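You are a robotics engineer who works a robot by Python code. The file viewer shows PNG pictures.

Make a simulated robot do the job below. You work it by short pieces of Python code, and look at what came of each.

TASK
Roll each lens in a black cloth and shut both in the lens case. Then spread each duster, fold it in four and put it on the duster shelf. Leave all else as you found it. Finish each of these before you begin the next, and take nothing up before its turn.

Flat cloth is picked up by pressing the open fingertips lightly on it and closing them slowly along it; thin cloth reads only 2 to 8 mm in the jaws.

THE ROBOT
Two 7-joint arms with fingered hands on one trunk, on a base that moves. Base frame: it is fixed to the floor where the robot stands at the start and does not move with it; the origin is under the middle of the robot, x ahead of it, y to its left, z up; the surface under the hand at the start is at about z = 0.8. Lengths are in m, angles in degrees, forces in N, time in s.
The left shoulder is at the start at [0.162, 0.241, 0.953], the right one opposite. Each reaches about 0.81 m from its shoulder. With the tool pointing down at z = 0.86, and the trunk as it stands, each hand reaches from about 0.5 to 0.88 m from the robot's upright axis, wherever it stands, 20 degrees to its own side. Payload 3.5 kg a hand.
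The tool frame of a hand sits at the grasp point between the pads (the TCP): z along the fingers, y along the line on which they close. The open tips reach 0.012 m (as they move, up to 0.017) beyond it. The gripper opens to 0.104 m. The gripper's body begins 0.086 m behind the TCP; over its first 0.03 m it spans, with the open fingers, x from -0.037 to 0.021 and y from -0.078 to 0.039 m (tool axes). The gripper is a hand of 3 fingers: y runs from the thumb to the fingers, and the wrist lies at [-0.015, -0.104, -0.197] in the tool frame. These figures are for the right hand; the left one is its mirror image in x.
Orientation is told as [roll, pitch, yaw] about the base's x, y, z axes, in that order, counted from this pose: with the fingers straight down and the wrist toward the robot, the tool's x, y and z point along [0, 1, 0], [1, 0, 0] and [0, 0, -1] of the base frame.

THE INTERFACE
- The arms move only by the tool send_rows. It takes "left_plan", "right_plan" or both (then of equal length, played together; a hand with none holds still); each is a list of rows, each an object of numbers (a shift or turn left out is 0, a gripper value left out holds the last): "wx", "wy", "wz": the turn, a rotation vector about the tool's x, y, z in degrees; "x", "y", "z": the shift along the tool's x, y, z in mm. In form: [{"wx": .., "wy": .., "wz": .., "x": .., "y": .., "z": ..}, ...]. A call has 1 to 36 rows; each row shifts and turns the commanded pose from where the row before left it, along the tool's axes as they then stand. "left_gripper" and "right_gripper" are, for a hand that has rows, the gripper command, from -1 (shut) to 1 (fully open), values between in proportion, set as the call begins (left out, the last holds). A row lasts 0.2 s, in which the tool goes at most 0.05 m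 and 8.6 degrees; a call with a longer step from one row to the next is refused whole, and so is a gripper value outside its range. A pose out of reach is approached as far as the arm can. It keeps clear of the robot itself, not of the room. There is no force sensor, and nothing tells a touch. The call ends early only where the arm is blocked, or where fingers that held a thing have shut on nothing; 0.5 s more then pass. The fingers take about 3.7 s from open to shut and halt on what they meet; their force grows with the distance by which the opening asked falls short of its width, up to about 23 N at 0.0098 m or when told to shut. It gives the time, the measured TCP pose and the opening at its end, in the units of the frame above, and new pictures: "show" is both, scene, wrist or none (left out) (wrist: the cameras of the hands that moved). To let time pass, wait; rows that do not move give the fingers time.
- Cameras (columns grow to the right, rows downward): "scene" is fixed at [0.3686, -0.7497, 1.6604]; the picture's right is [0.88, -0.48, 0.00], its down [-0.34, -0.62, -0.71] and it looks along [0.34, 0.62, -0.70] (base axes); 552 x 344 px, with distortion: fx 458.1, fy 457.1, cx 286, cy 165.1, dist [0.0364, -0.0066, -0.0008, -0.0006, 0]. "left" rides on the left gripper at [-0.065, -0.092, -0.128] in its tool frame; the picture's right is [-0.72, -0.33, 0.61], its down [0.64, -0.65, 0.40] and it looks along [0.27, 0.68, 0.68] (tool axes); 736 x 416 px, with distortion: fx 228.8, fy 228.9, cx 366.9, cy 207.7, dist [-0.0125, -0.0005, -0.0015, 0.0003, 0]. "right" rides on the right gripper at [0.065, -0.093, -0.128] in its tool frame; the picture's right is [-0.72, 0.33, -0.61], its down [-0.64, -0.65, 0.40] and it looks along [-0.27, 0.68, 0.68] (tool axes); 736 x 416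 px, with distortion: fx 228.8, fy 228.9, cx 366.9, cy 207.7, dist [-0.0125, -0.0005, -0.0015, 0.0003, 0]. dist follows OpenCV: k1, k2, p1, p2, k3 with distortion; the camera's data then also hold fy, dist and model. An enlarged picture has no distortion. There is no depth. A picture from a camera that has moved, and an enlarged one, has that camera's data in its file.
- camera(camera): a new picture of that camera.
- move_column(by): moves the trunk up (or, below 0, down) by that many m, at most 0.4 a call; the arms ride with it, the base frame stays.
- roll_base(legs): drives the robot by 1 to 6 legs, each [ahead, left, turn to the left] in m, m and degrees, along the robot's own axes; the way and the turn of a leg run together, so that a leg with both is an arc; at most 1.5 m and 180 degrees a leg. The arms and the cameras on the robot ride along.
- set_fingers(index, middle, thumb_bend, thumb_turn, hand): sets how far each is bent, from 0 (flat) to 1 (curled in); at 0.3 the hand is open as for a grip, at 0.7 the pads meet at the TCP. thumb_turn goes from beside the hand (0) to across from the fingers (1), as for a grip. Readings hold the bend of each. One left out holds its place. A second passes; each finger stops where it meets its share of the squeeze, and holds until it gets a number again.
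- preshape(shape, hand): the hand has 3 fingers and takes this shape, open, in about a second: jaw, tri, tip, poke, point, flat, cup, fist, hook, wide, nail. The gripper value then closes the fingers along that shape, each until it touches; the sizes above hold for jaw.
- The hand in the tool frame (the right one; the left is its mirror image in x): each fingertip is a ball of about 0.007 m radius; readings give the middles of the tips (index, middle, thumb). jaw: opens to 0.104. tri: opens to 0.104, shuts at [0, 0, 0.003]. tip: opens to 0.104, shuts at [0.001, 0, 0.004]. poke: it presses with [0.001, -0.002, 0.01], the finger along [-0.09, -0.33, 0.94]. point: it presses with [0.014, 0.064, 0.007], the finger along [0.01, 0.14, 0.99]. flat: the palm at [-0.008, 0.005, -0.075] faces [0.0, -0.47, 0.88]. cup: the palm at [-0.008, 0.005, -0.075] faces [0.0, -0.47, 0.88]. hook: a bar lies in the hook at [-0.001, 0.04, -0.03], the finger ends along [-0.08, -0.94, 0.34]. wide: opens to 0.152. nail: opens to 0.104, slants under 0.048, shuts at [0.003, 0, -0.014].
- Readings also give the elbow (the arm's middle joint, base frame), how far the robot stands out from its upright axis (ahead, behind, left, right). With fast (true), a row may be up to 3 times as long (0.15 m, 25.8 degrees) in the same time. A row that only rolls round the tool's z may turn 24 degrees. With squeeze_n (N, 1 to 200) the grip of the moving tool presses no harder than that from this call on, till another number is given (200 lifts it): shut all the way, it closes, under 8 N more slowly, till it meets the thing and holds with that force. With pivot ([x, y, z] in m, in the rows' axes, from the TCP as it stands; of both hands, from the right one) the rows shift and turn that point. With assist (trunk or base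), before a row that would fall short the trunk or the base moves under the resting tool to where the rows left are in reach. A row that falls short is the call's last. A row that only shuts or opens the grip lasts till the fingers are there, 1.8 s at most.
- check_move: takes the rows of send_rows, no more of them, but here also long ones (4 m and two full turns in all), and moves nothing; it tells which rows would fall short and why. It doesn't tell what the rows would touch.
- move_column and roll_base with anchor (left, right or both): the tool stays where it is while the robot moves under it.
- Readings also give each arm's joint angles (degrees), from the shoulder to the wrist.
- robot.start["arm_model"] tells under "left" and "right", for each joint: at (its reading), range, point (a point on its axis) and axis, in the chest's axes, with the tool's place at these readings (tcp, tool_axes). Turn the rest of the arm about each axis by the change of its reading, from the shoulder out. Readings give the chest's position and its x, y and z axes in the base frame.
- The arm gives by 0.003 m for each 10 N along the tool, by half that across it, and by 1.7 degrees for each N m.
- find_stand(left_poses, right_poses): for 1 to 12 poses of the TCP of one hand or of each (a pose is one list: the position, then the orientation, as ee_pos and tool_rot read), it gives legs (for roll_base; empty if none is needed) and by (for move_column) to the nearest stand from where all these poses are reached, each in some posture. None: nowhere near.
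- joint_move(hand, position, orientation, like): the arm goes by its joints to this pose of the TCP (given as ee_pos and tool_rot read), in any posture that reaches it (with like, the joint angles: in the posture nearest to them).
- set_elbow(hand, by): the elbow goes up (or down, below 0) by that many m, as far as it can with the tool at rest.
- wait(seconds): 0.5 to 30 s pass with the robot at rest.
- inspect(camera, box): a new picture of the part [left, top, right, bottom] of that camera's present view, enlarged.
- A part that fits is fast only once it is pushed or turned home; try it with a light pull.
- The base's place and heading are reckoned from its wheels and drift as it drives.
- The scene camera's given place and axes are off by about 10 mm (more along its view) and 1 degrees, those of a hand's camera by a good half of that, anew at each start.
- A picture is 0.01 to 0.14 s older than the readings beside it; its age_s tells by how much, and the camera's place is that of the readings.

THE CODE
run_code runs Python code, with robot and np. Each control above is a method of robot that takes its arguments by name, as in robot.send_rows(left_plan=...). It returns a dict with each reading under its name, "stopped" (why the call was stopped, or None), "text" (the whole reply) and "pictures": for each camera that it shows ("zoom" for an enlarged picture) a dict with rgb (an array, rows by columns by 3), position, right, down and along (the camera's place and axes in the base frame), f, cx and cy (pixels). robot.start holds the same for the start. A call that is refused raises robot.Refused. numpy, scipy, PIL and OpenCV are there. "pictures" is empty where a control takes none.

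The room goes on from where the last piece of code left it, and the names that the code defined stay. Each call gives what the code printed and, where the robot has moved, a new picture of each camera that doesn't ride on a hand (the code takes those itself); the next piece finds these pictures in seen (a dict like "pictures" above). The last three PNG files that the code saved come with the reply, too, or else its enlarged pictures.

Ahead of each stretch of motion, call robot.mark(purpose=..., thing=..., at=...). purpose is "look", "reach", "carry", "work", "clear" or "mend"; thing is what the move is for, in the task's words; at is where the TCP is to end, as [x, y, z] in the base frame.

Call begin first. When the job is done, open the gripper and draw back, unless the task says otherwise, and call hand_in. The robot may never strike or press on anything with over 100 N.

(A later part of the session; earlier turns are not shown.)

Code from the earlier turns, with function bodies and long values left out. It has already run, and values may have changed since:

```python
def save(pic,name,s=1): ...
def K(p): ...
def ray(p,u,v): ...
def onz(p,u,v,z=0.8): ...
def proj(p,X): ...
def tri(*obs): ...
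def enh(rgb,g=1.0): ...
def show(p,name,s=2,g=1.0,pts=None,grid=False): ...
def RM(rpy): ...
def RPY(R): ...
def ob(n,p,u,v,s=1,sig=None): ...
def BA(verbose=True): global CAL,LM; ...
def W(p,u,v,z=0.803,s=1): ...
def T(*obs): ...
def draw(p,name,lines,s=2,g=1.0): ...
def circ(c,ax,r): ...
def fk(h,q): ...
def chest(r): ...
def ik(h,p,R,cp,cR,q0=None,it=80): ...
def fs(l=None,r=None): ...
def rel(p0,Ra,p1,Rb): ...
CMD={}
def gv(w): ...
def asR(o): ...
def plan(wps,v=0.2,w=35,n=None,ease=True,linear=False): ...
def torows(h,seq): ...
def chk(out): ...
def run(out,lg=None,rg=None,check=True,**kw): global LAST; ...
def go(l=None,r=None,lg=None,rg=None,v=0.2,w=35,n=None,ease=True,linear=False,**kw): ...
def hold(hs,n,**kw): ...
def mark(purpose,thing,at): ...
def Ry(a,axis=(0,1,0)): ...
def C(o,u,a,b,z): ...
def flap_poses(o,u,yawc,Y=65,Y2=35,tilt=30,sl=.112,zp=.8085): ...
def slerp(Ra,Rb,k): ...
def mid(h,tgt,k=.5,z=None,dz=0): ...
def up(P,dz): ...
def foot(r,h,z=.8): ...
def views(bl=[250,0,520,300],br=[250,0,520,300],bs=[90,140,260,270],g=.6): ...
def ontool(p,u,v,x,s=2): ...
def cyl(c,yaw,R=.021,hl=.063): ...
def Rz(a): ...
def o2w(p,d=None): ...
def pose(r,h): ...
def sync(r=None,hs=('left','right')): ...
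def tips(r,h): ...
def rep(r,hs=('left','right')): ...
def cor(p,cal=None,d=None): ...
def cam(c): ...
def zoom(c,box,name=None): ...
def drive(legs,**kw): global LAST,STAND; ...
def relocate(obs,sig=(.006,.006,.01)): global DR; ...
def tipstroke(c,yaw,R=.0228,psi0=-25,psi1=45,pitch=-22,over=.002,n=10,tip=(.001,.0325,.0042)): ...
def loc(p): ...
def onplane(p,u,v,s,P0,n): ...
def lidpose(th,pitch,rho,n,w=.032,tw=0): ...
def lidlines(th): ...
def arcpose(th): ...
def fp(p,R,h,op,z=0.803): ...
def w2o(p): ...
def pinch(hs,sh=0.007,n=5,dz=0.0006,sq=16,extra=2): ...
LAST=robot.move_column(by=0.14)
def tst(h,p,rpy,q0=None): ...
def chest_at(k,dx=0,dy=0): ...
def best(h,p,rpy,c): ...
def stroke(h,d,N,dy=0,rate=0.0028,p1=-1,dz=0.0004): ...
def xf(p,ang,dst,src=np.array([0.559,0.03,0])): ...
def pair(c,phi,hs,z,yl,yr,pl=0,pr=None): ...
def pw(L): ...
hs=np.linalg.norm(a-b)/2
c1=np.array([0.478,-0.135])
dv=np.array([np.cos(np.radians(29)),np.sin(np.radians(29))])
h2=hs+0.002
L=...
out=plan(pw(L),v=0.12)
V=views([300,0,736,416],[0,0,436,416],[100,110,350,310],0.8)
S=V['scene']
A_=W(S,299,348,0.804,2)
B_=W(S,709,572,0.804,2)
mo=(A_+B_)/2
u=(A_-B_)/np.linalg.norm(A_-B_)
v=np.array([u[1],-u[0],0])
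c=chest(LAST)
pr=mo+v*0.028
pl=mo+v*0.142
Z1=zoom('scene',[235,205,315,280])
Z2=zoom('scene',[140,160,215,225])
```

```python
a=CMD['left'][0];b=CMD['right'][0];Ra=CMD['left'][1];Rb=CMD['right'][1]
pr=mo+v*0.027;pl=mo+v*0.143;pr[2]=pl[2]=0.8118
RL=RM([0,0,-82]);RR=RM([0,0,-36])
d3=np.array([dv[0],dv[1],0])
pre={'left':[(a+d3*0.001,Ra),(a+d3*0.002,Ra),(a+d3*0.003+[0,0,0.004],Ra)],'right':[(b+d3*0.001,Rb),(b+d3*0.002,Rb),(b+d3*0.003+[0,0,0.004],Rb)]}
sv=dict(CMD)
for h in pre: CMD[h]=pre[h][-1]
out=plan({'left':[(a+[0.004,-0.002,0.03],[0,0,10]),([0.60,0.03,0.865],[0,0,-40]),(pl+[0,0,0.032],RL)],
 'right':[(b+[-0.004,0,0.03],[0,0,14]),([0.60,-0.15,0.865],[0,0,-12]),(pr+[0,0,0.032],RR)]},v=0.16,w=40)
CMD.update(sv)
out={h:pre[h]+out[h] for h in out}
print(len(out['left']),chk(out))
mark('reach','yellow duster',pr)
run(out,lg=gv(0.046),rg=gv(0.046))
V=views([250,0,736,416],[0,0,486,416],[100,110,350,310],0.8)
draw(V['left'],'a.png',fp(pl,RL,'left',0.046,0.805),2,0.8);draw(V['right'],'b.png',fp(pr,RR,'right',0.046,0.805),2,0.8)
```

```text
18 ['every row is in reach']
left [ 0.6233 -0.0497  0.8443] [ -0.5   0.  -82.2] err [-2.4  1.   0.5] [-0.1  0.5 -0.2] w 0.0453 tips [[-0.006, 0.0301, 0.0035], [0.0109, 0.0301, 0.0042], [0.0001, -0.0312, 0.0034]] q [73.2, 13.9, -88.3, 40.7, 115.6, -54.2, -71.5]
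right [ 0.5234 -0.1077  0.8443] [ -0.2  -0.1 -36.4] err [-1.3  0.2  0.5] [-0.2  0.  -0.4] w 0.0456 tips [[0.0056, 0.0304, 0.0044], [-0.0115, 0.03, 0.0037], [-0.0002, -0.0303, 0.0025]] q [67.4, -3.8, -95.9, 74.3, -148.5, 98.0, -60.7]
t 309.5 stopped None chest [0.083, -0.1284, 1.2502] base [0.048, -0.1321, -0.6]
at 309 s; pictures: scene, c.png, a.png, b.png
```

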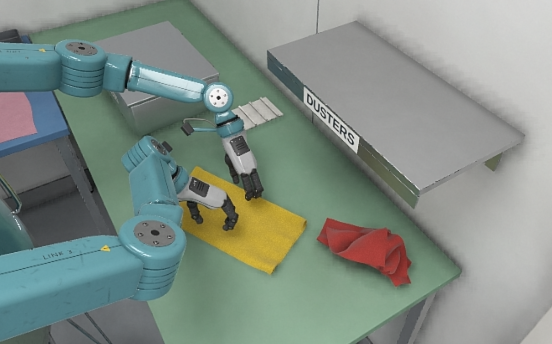

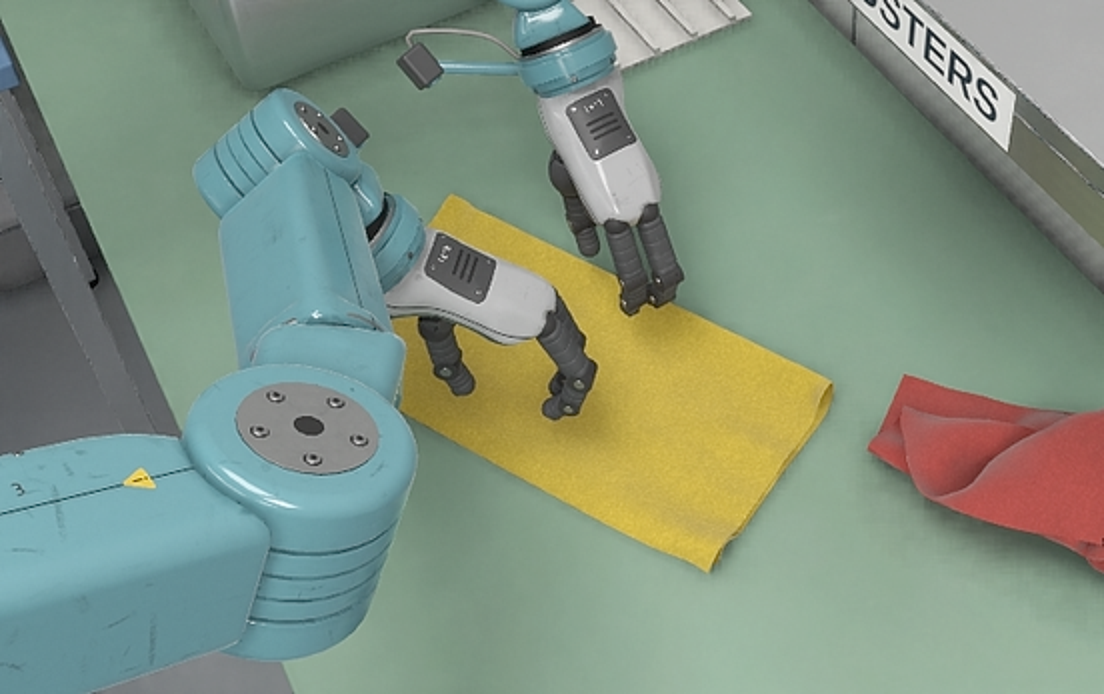

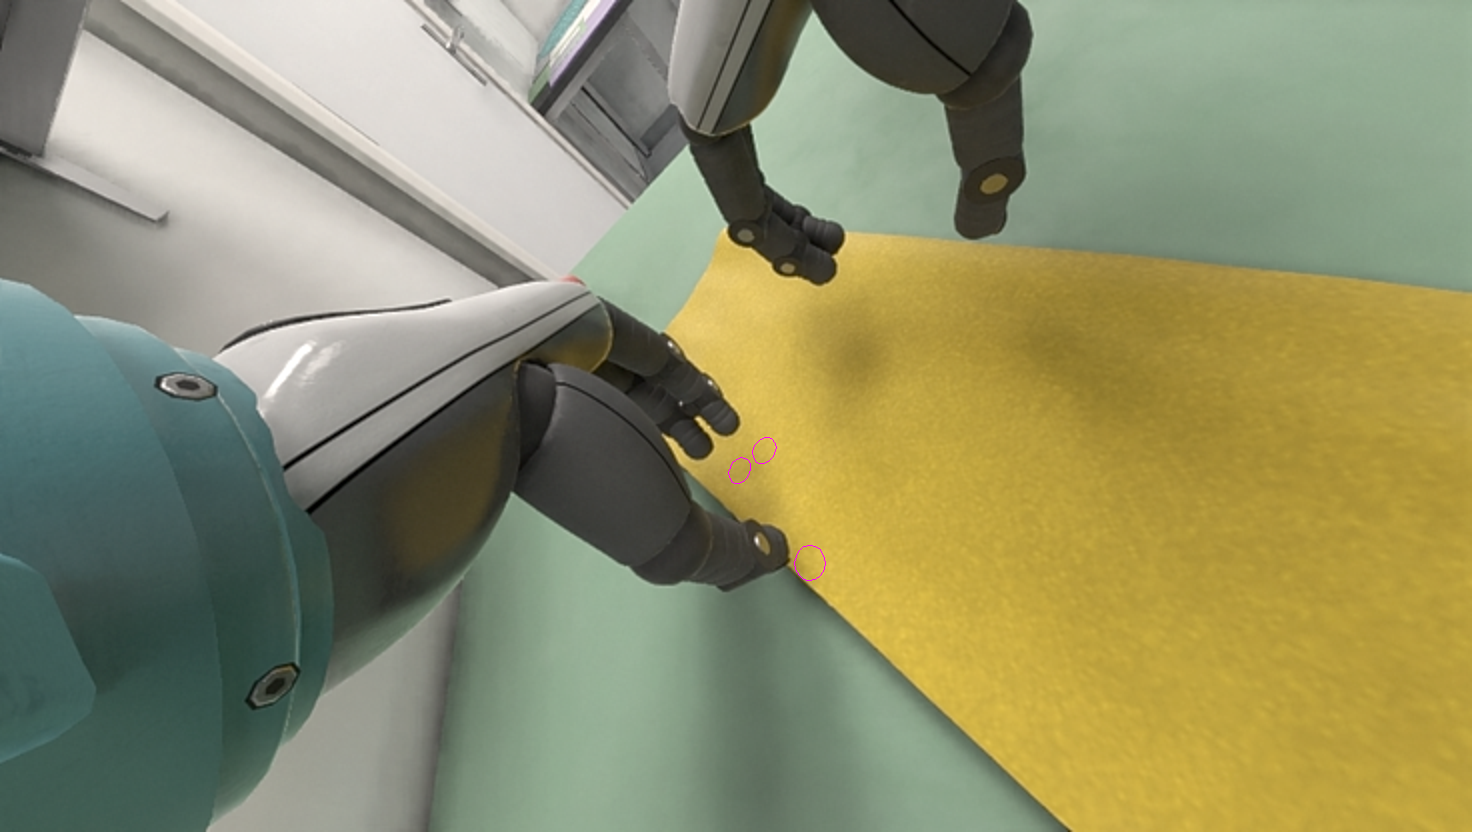

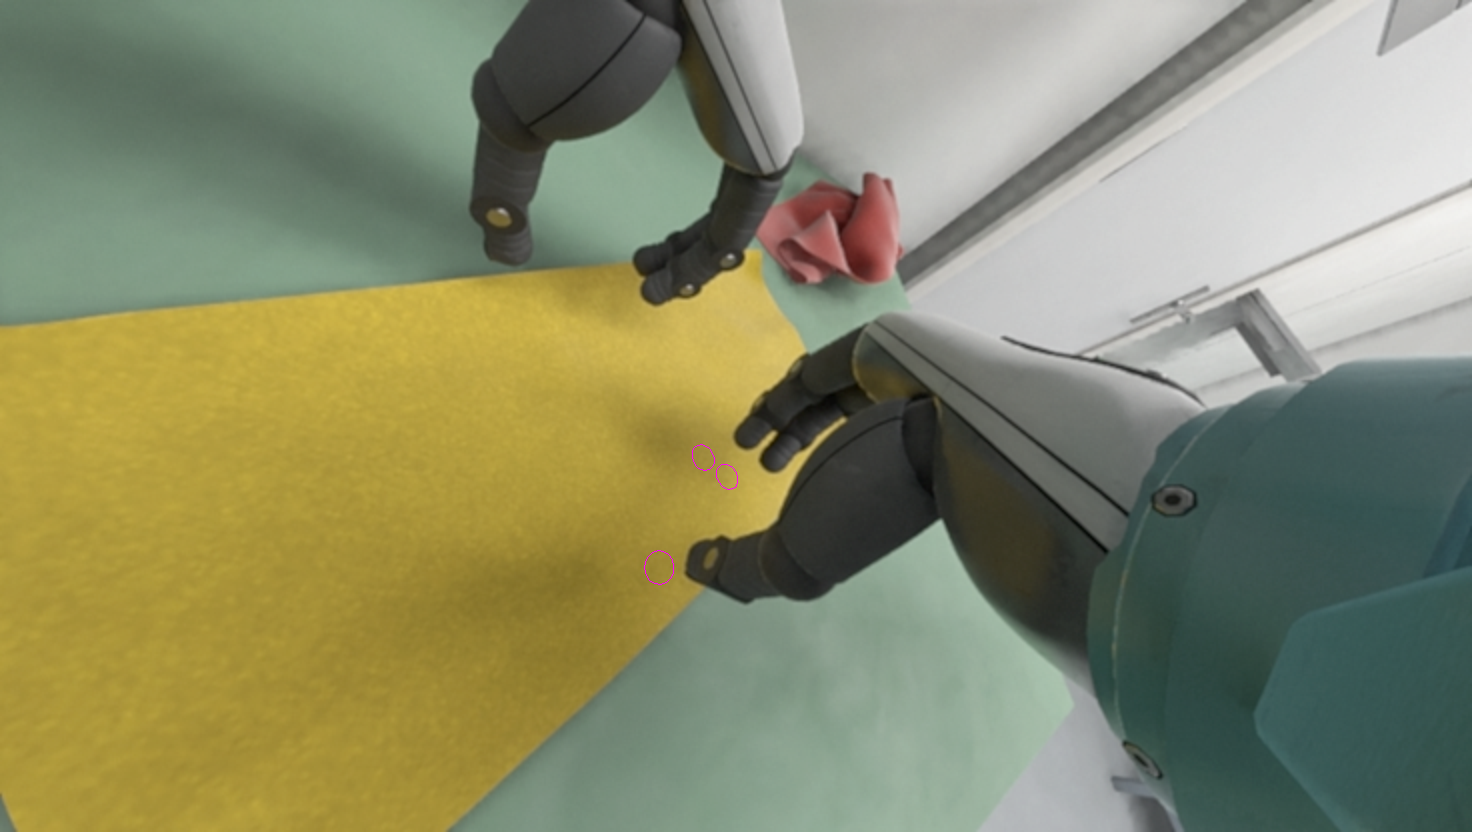

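```python
S=V['scene']
C1=W(S,832,383,0.808,2);C2=W(S,451,194,0.808,2);mf=(C1+C2)/2;print(C1,C2,mf,(mf-mo)@u,(mf-mo)@v)
print([round((W(V['left'],*uv,0.806,2)-mo)@v,4) for uv in [(800,575),(950,720),(700,487)]],[round((W(V['right'],*uv,0.804,2)-mo)@v,4) for uv in [(700,595),(560,730)]])
off=(mf-mo)@u
pl2=mo+v*0.141+u*off*0.85;pr2=mo+v*0.027+u*off*0.15;pl2[2]=pr2[2]=0.8112
pl2+= [0.0015,-0.0005,0];pr2+=[0.001,0,0]
RL=RM([0,0,-77]);RR=RM([0,0,-41])
out=plan({'left':[(pl2,RL)],'right':[(pr2,RR)]},n=4);print(chk(out))
run(out)
pinch(['left','right'],0.006,n=8,dz=0.0,extra=3)
V=views([330,60,560,300],[190,60,420,300],[150,150,320,290],0.8)
```

```text
[ 0.7222 -0.1826  0.808 ] [0.5628 0.1103 0.808 ] [ 0.6425 -0.0362  0.808 ] 0.004315225393758223 0.16481839721635214
[np.float64(0.1604), np.float64(0.1615), np.float64(0.1625)] [np.float64(-0.0068), np.float64(-0.0068)]
['every row is in reach']
left [ 0.6216 -0.0483  0.8133] [ -0.1  -0.3 -77.4] err [-2.1  0.7  2.1] [-0.3  0.  -0.4] w 0.0453 tips [[-0.006, 0.0301, 0.0035], [0.0109, 0.0301, 0.0042], [0.0001, -0.0312, 0.0034]] q [69.6, 13.4, -87.6, 39.3, 114.3, -49.0, -70.2]
right [ 0.5237 -0.1068  0.813 ] [ -0.2   0.  -41.1] err [-1.7  0.5  1.8] [-0.2  0.1 -0.1] w 0.0459 tips [[0.0056, 0.0304, 0.0044], [-0.0115, 0.03, 0.0037], [-0.0002, -0.0303, 0.0025]] q [64.3, -7.3, -97.0, 65.2, -149.4, 95.0, -58.1]
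t 310.8 stopped None chest [0.0825, -0.1285, 1.2504] base [0.048, -0.1321, -0.6]
left [ 0.6227 -0.0541  0.8144] [ -0.1  -0.3 -77.3] err [-2.2  0.7  3.2] [-0.3  0.  -0.3] w 0.0 tips [[-0.0088, 0.0037, 0.0041], [0.0113, 0.0067, 0.0043], [-0.0003, -0.0088, 0.0039]] q [69.7, 12.3, -87.4, 38.0, 114.1, -49.2, -70.1]
right [ 0.528  -0.1091  0.8144] [ -0.1  -0.1 -41. ] err [-1.9  2.2  3.2] [-0.1 -0.   0. ] w 0.0 tips [[0.0006, 0.0062, 0.0032], [-0.0115, 0.004, 0.006], [-0.0012, -0.0112, 0.0039]] q [64.7, -7.0, -96.9, 65.0, -149.2, 94.5, -58.6]
t 315.3 stopped None chest [0.0819, -0.1283, 1.2503] base [0.048, -0.1321, -0.6]
at 315 s; pictures: scene, a.png, b.png, c.png
```

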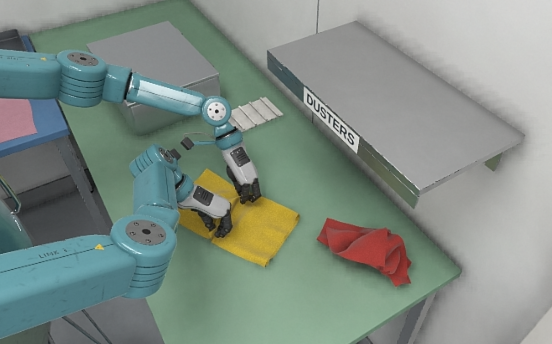

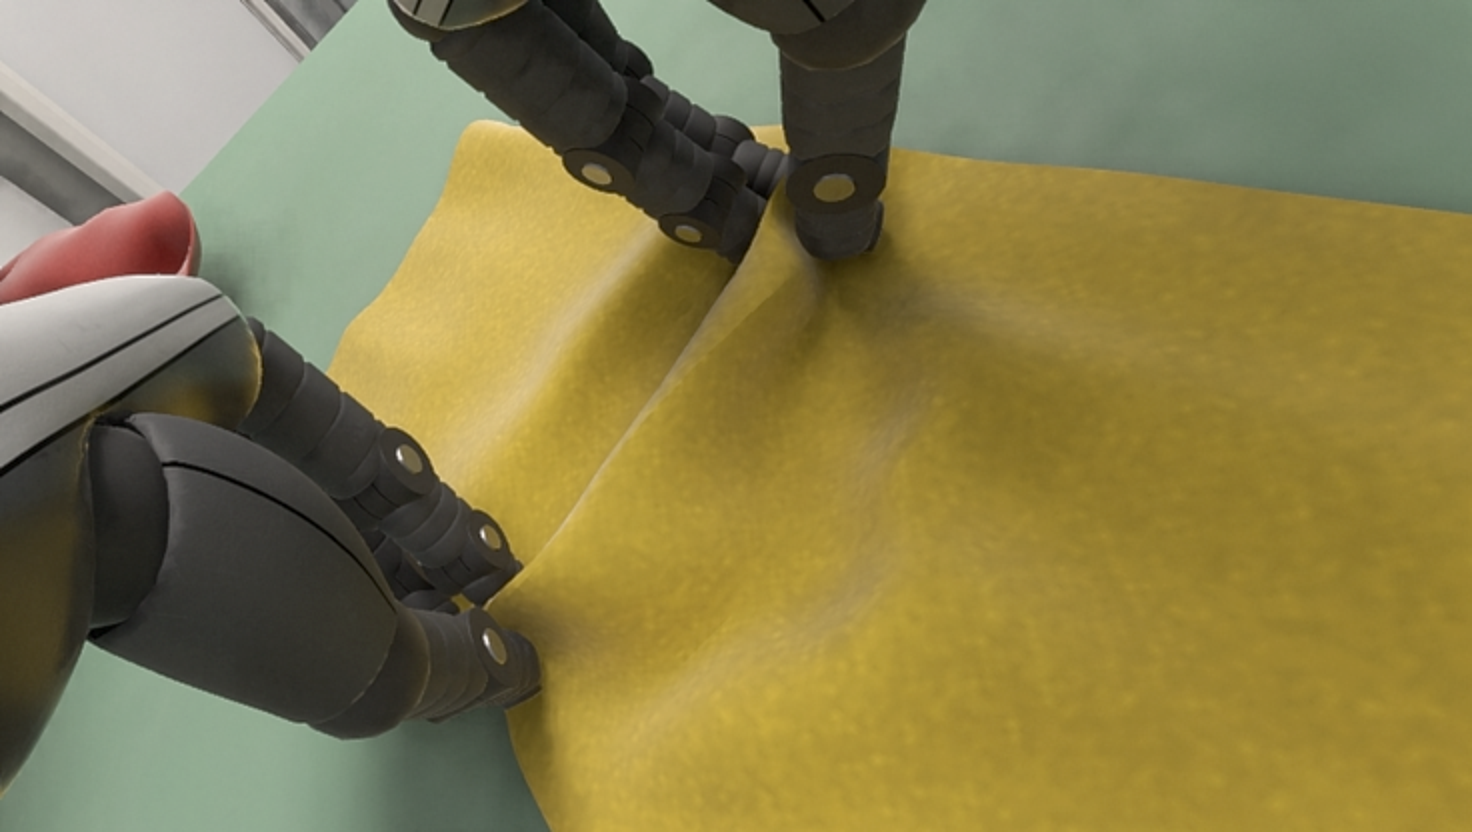

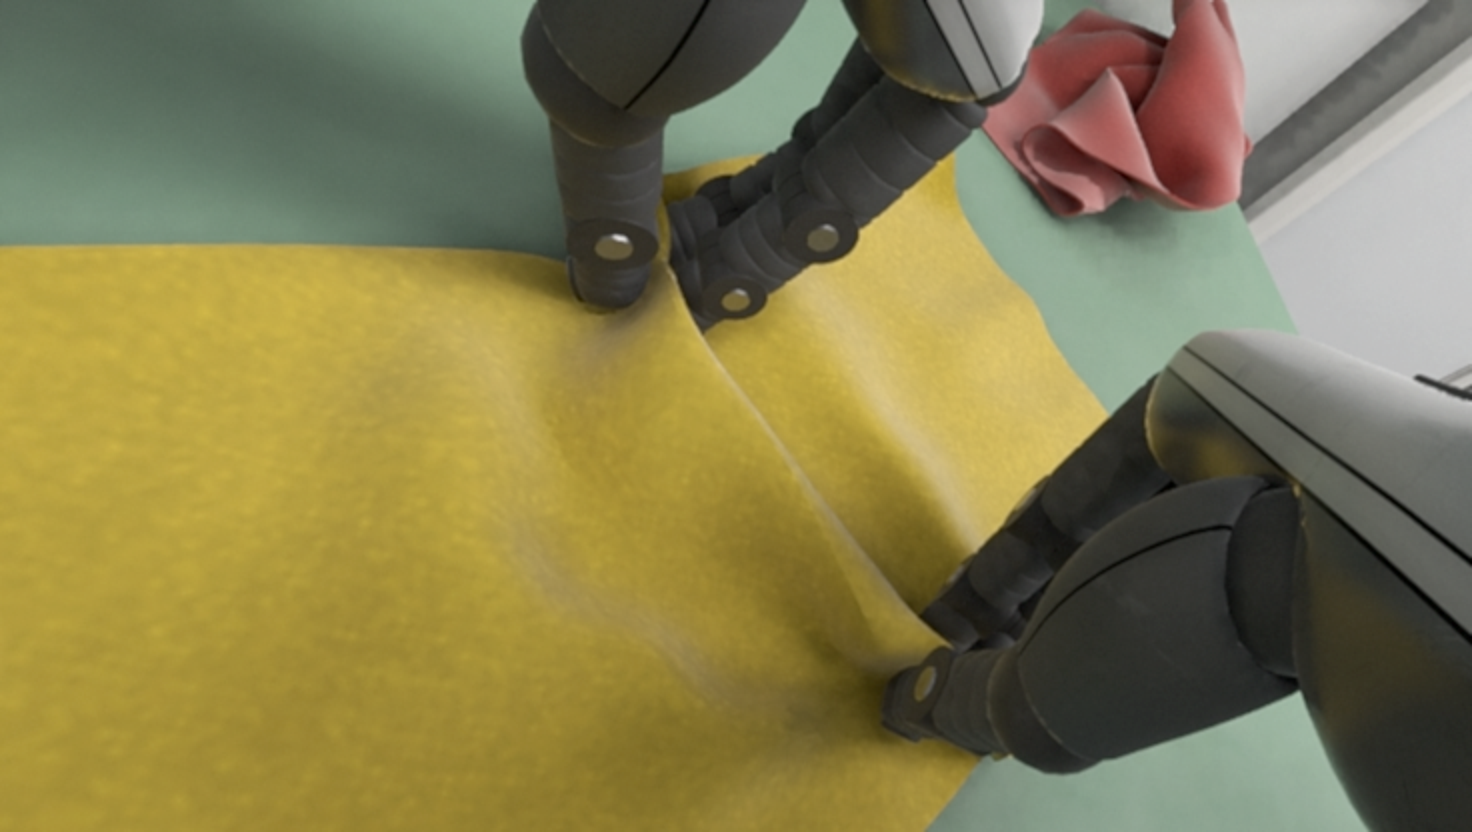

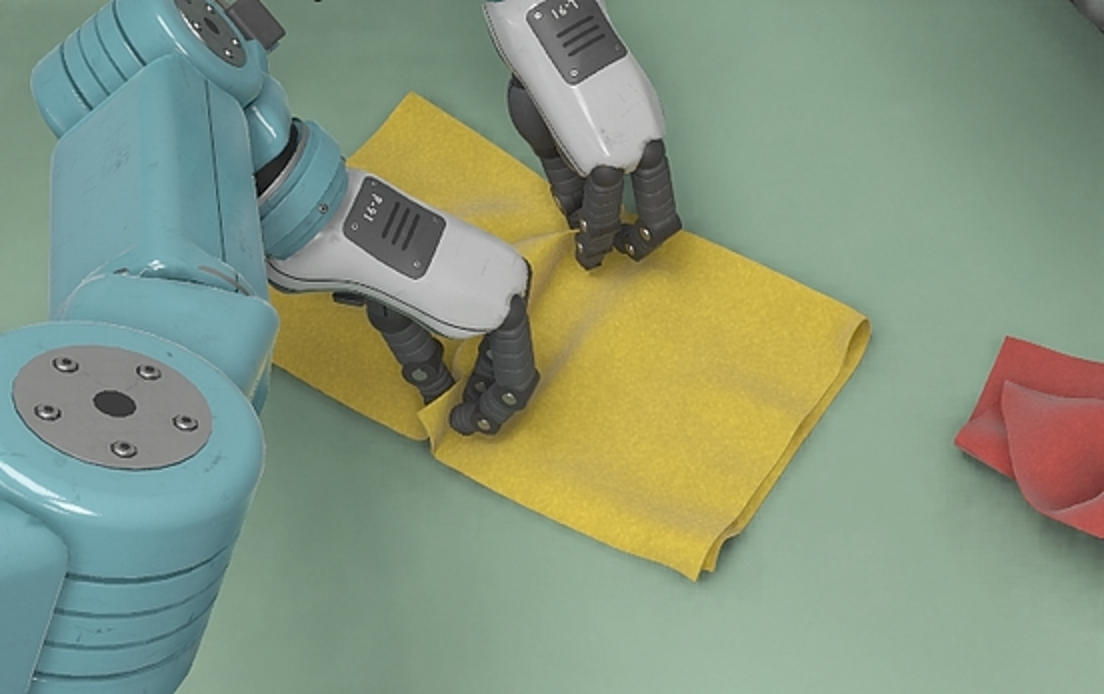

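```python
a=CMD['left'][0];b=CMD['right'][0];c0=(a+b)/2;hs=np.linalg.norm(a-b)/2;phi0=np.degrees(np.arctan2(*(a-b)[[1,0]]));print(c0,hs,phi0)
L=[pair(c0,phi0,hs+0.001,0.88,-77,-41)]
mark('work','yellow duster',L[-1][1][0])
run(plan(pw(L),v=0.11))
V=views([330,30,620,330],[130,30,420,330],[150,130,320,290],0.8)
```

```text
[ 0.5775 -0.083   0.8112] 0.05525197728730919 30.732130972122484
left [ 0.6241 -0.0539  0.881 ] [ -0.2  -0.3 -77.4] err [-1.7  0.4  1. ] [-0.3  0.1 -0.4] w 0.0 tips [[-0.0088, 0.0037, 0.0041], [0.0116, 0.0064, 0.0042], [-0.0003, -0.0088, 0.0039]] q [77.9, 19.7, -91.9, 54.0, 113.2, -49.3, -57.6]
right [ 0.5282 -0.1112  0.8805] [ -0.2  -0.1 -41.1] err [-1.   0.6  0.5] [-0.2  0.1 -0.1] w 0.0 tips [[0.0006, 0.0062, 0.0032], [-0.0115, 0.004, 0.006], [-0.0012, -0.0112, 0.0039]] q [72.4, -3.9, -95.1, 76.3, -142.4, 102.7, -57.2]
t 316.9 stopped None chest [0.0832, -0.1284, 1.25] base [0.048, -0.1321, -0.6]
at 318 s; pictures: scene, a.png, b.png, c.png
```

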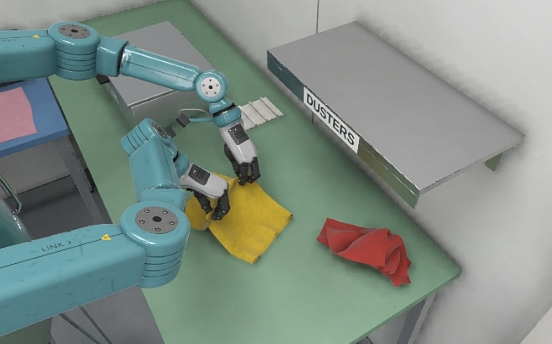

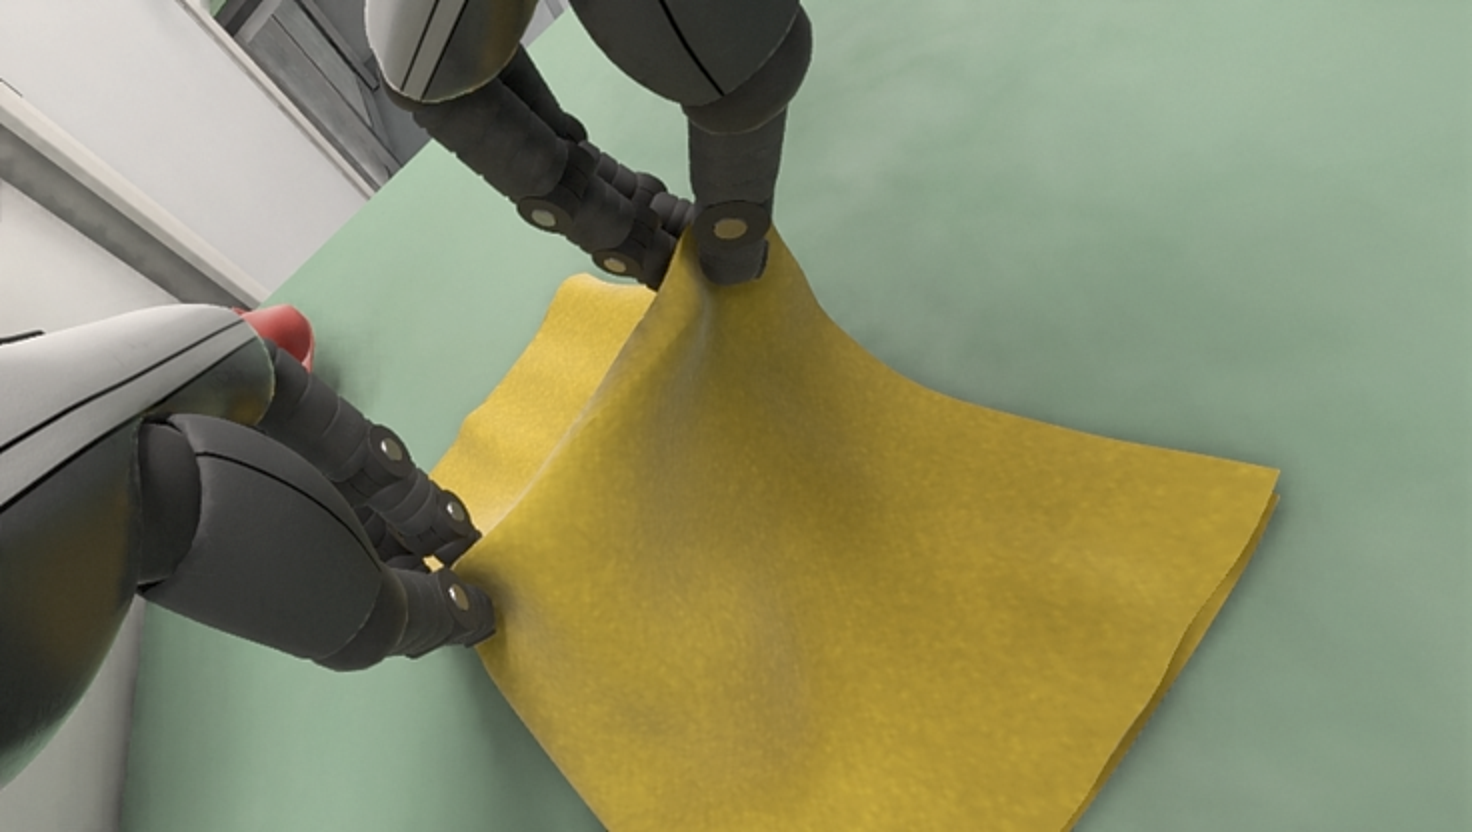

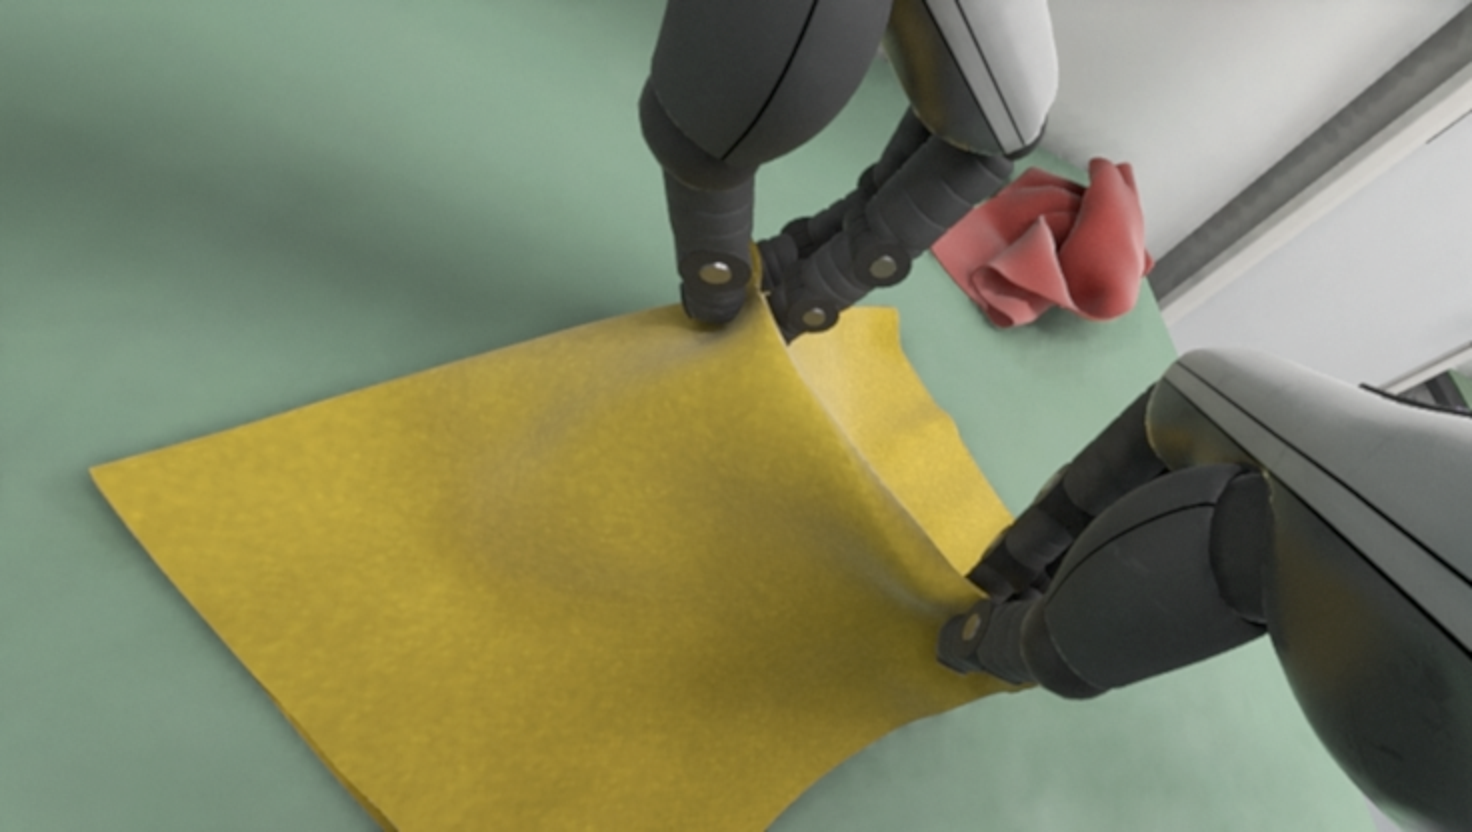

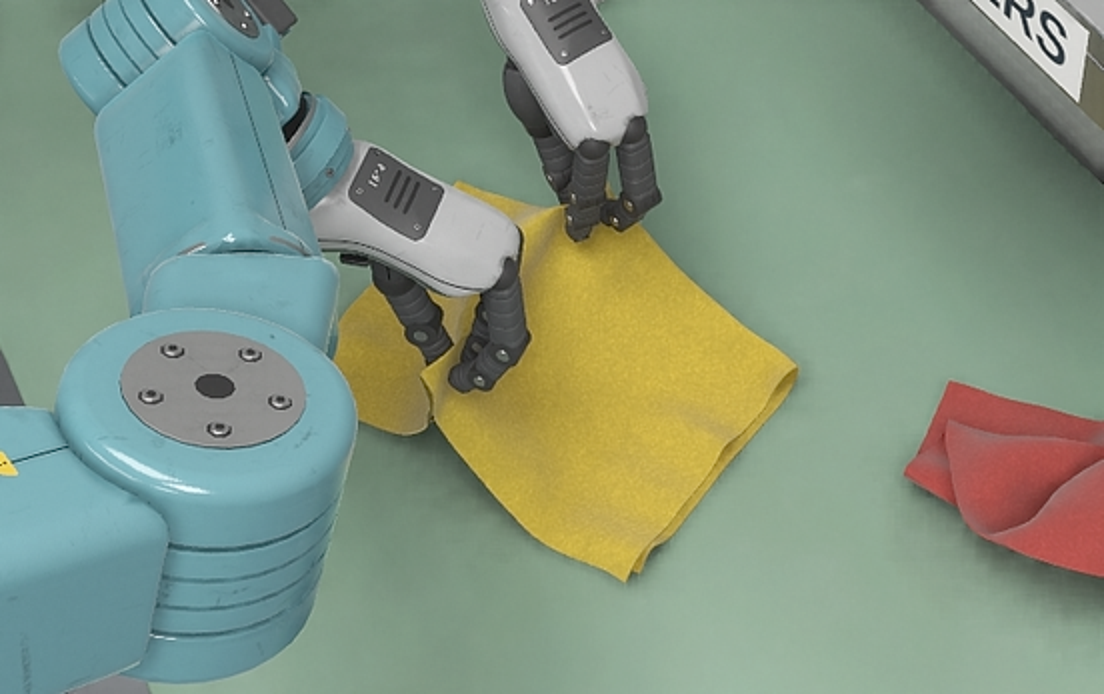

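```python
h2=hs+0.0015
def pp(c,phi,z,pt,toe=18,h=None): return pair(c,phi,h or h2,z,phi-90-toe,phi-90+toe,pt)
L=[pp(c0,33,0.98,0),pp((0.58,-0.10),55,1.11,-5),pp((0.61,-0.115),80,1.255,-16),pp((0.655,-0.121),92.3,1.378,-28,16)]
out=plan(pw(L),v=0.17);print(len(out['left']),chk(out))
mark('carry','yellow duster',L[-1][1][0])
run(out)
V=views([250,0,736,416],[0,0,486,416],[150,0,540,240],0.8)
```

```text
18 ['every row is in reach']
left [ 0.6538 -0.0627  1.3794] [ -0.2 -27.9 -13.6] err [1.1 1.6 1.4] [-0.1  0.1  0.1] w 0.0 tips [[-0.0088, 0.0037, 0.0041], [0.0116, 0.0064, 0.0042], [-0.0004, -0.0081, 0.0039]] q [135.8, 25.8, -98.8, 84.7, 75.6, -58.4, 55.7]
right [ 0.6561 -0.1766  1.3789] [  0.1 -27.7  18.2] err [-1.2  1.1  0.9] [-0.   0.3 -0. ] w 0.0 tips [[0.0005, 0.0068, 0.0042], [-0.0126, 0.0035, 0.0048], [0.0005, -0.0093, 0.0043]] q [123.0, 24.0, -80.2, 82.3, -112.4, 66.6, -132.4]
t 325.0 stopped None chest [0.083, -0.1284, 1.2502] base [0.048, -0.1321, -0.6]
at 326 s; pictures: scene, a.png, b.png, c.png
```

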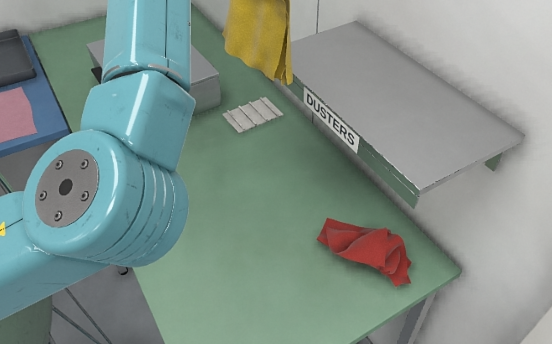

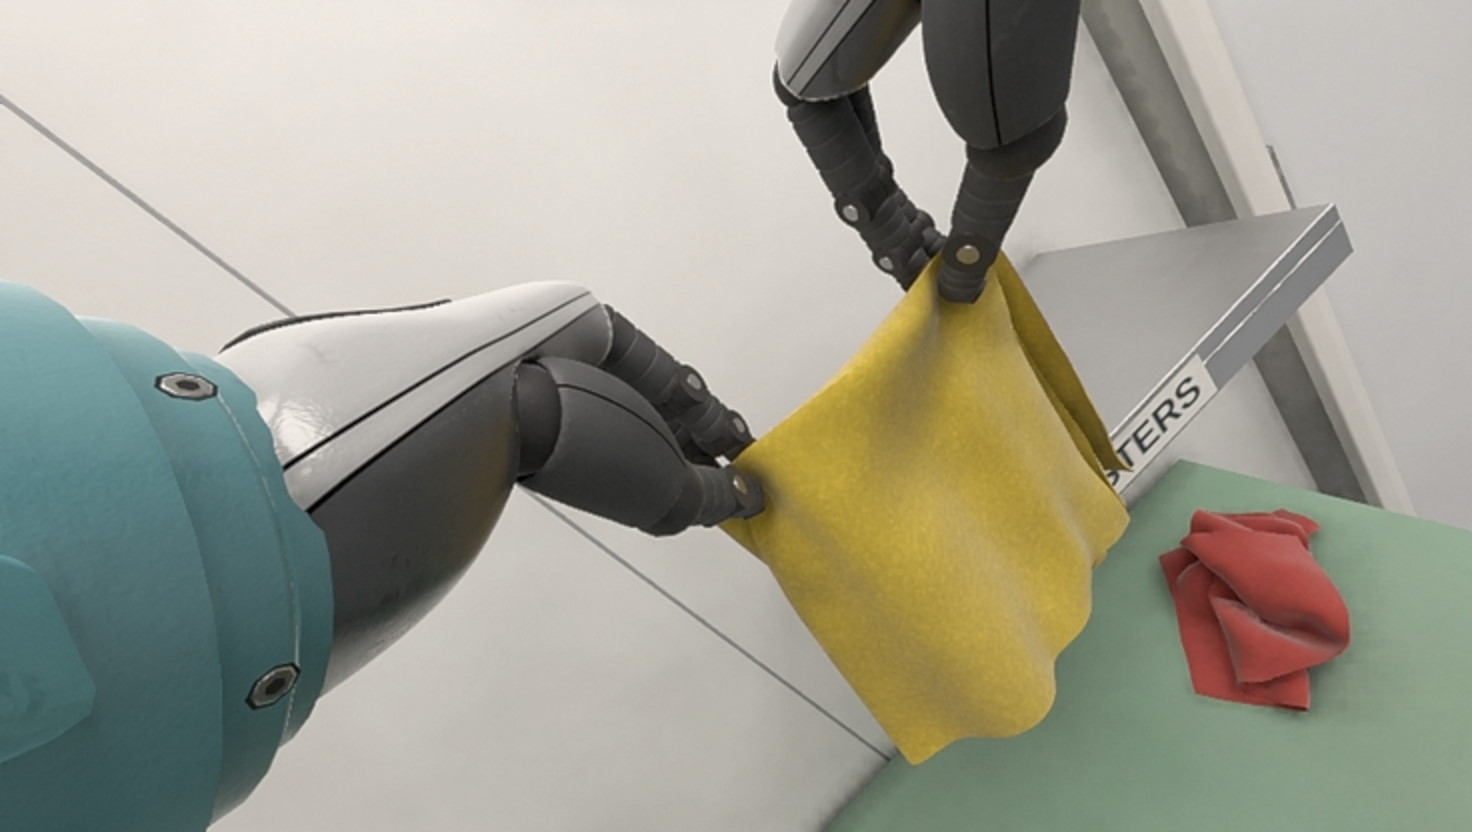

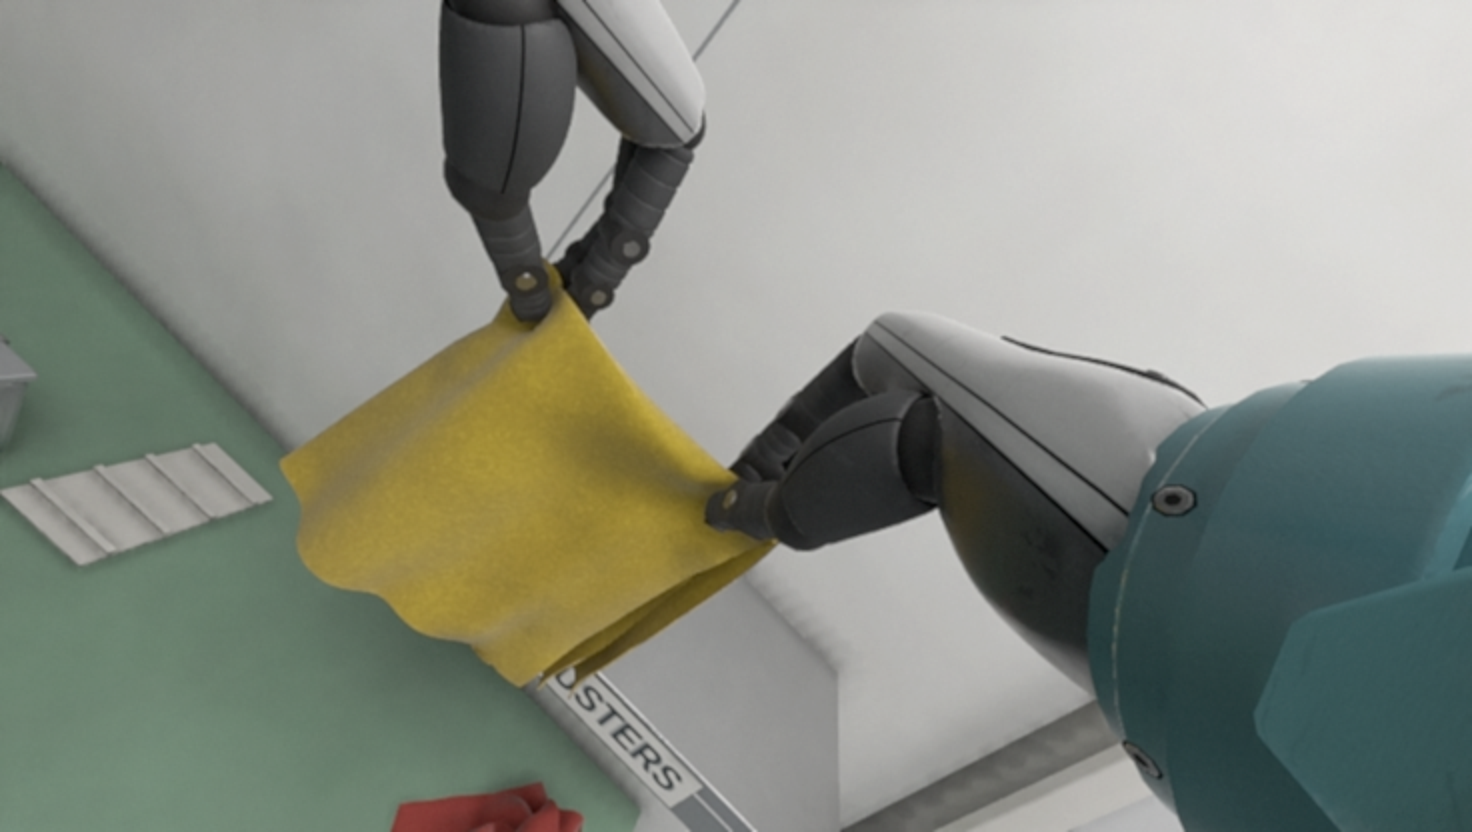

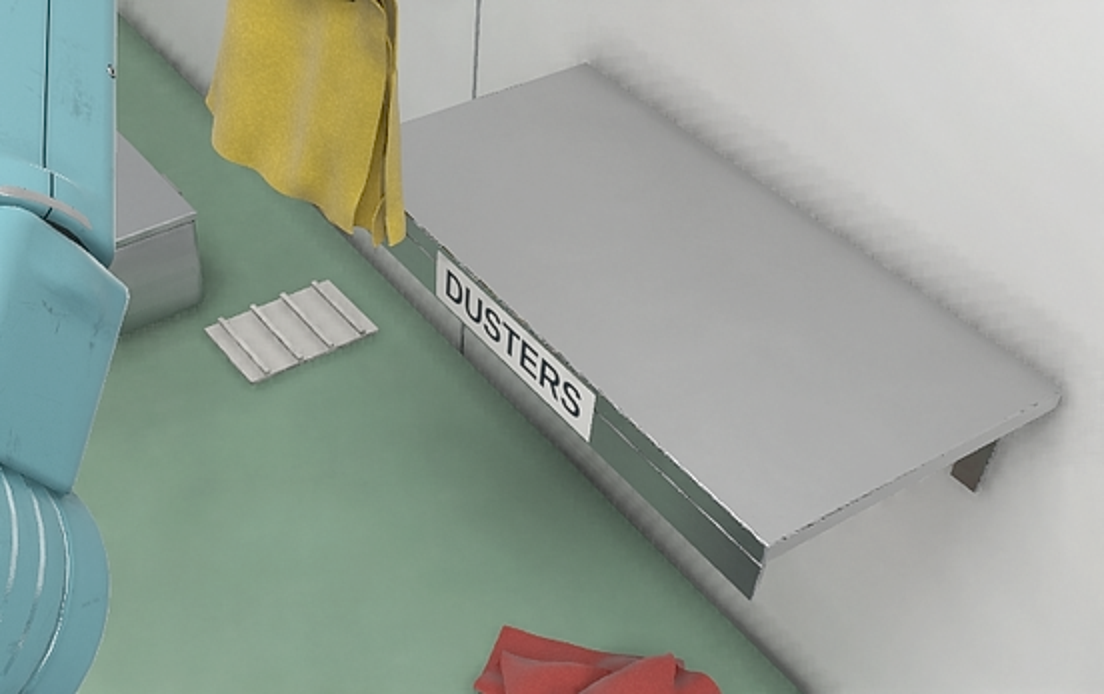

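```python
S=V['scene'];Lf=V['left'];Rr=V['right']
print('FR',T((S,765,545,2),(Lf,1333,204,2)));print('BR',T((S,1060,392,2),(Lf,1037,256,2),(Rr,838,672,2)))
for n,uv in [('BL',(585,63)),('BR',(1060,392)),('FR',(765,545)),('F',(410,212))]: print(n,W(S,*uv,1.176,2))
print(W(Rr,750,600,1.176,2),W(Rr,838,672,1.176,2),W(Rr,600,672,1.176,2))
print('bottom',T((Lf,913,765,2),(Rr,279,462,2),(S,206,102,2)),T((Lf,1130,515,2),(Rr,520,686,2),(S,352,235,2)))
print(LM)
```

```text
FR (array([ 0.7346, -0.4534,  1.1773]), [0.0, 0.0])
BR (array([ 0.9546, -0.4429,  1.1749]), [0.0018, 0.0006, 0.0017])
BL [ 0.9344 -0.0137  1.176 ]
BR [ 0.9505 -0.4446  1.176 ]
FR [ 0.7356 -0.4526  1.176 ]
F [ 0.7244 -0.1184  1.176 ]
[ 0.9223 -0.3013  1.176 ] [ 0.956  -0.4435  1.176 ] [ 0.7252 -0.2127  1.176 ]
bottom (array([ 0.6275, -0.0246,  1.2351]), [0.0006, 0.0014, 0.0011]) (array([ 0.6516, -0.1772,  1.2193]), [0.0012, 0.0016, 0.0007])
{'c1fl': array([0.6866, 0.1492, 0.8004]), 'c1fr': array([ 0.6968, -0.1115,  0.8001]), 'c1nl': array([0.3466, 0.1336, 0.8007]), 'c1nr': array([ 0.3574, -0.1248,  0.8006]), 'c2fl': array([ 0.7003, -0.1657,  0.8001]), 'c2fr': array([ 0.7111, -0.4244,  0.8005]), 'c2nl': array([ 0.3605, -0.1794,  0.8008]), 'case_nr_top': array([0.4651, 0.301 , 0.9065]), 'lab_rb': array([ 0.7277, -0.3209,  1.1385]), 'lab_rt': array([ 0.7278, -0.321 ,  1.1742]), 'lens1_end': array([0.7538, 0.1663, 0.825 ]), 'lens2_end': array([0.8274, 0.1719, 0.8257]), 'r_l': array([ 0.7672, -0.1971,  0.8038]), 'sh_frb': array([ 0.7354, -0.455 ,  1.1357]), 'sh_frt': array([ 0.7349, -0.454 ,  1.1769]), 'tray_nl': array([0.7084, 0.278 , 0.8025]), 'tray_nr': array([0.7158, 0.1786, 0.8011]), 'y_fl': array([0.9025, 0.004 , 0.8004]), 'c2nr': array([ 0.3728, -0.4397,  0.8005])}
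at 326 s; pictures: none, as the robot has not moved
```

```python
mark('carry','yellow duster',[0.737,-0.187,1.378])
drive([[0.08,-0.009,0]])
V=views([250,0,736,416],[0,0,486,416],[150,0,540,240],0.8)
```

```text
left [ 0.7343 -0.0703  1.3785] [ -0.3 -27.8 -13.6] err [0. 0. 0.] [0. 0. 0.] w 0.0 tips [[-0.0088, 0.0037, 0.0041], [0.0116, 0.0064, 0.0042], [-0.0004, -0.0081, 0.0039]] q [135.8, 25.9, -98.9, 84.8, 75.6, -58.4, 55.8]
right [ 0.7369 -0.1844  1.378 ] [  0.1 -27.7  18.2] err [0. 0. 0.] [0. 0. 0.] w 0.0 tips [[0.0005, 0.0068, 0.0042], [-0.0126, 0.0035, 0.0048], [0.0005, -0.0093, 0.0043]] q [123.0, 24.0, -80.2, 82.3, -112.5, 66.6, -132.3]
t 327.1 stopped None chest [0.1633, -0.137, 1.2502] base [0.1283, -0.136, -0.4]
at 328 s; pictures: scene, a.png, b.png, c.png
```

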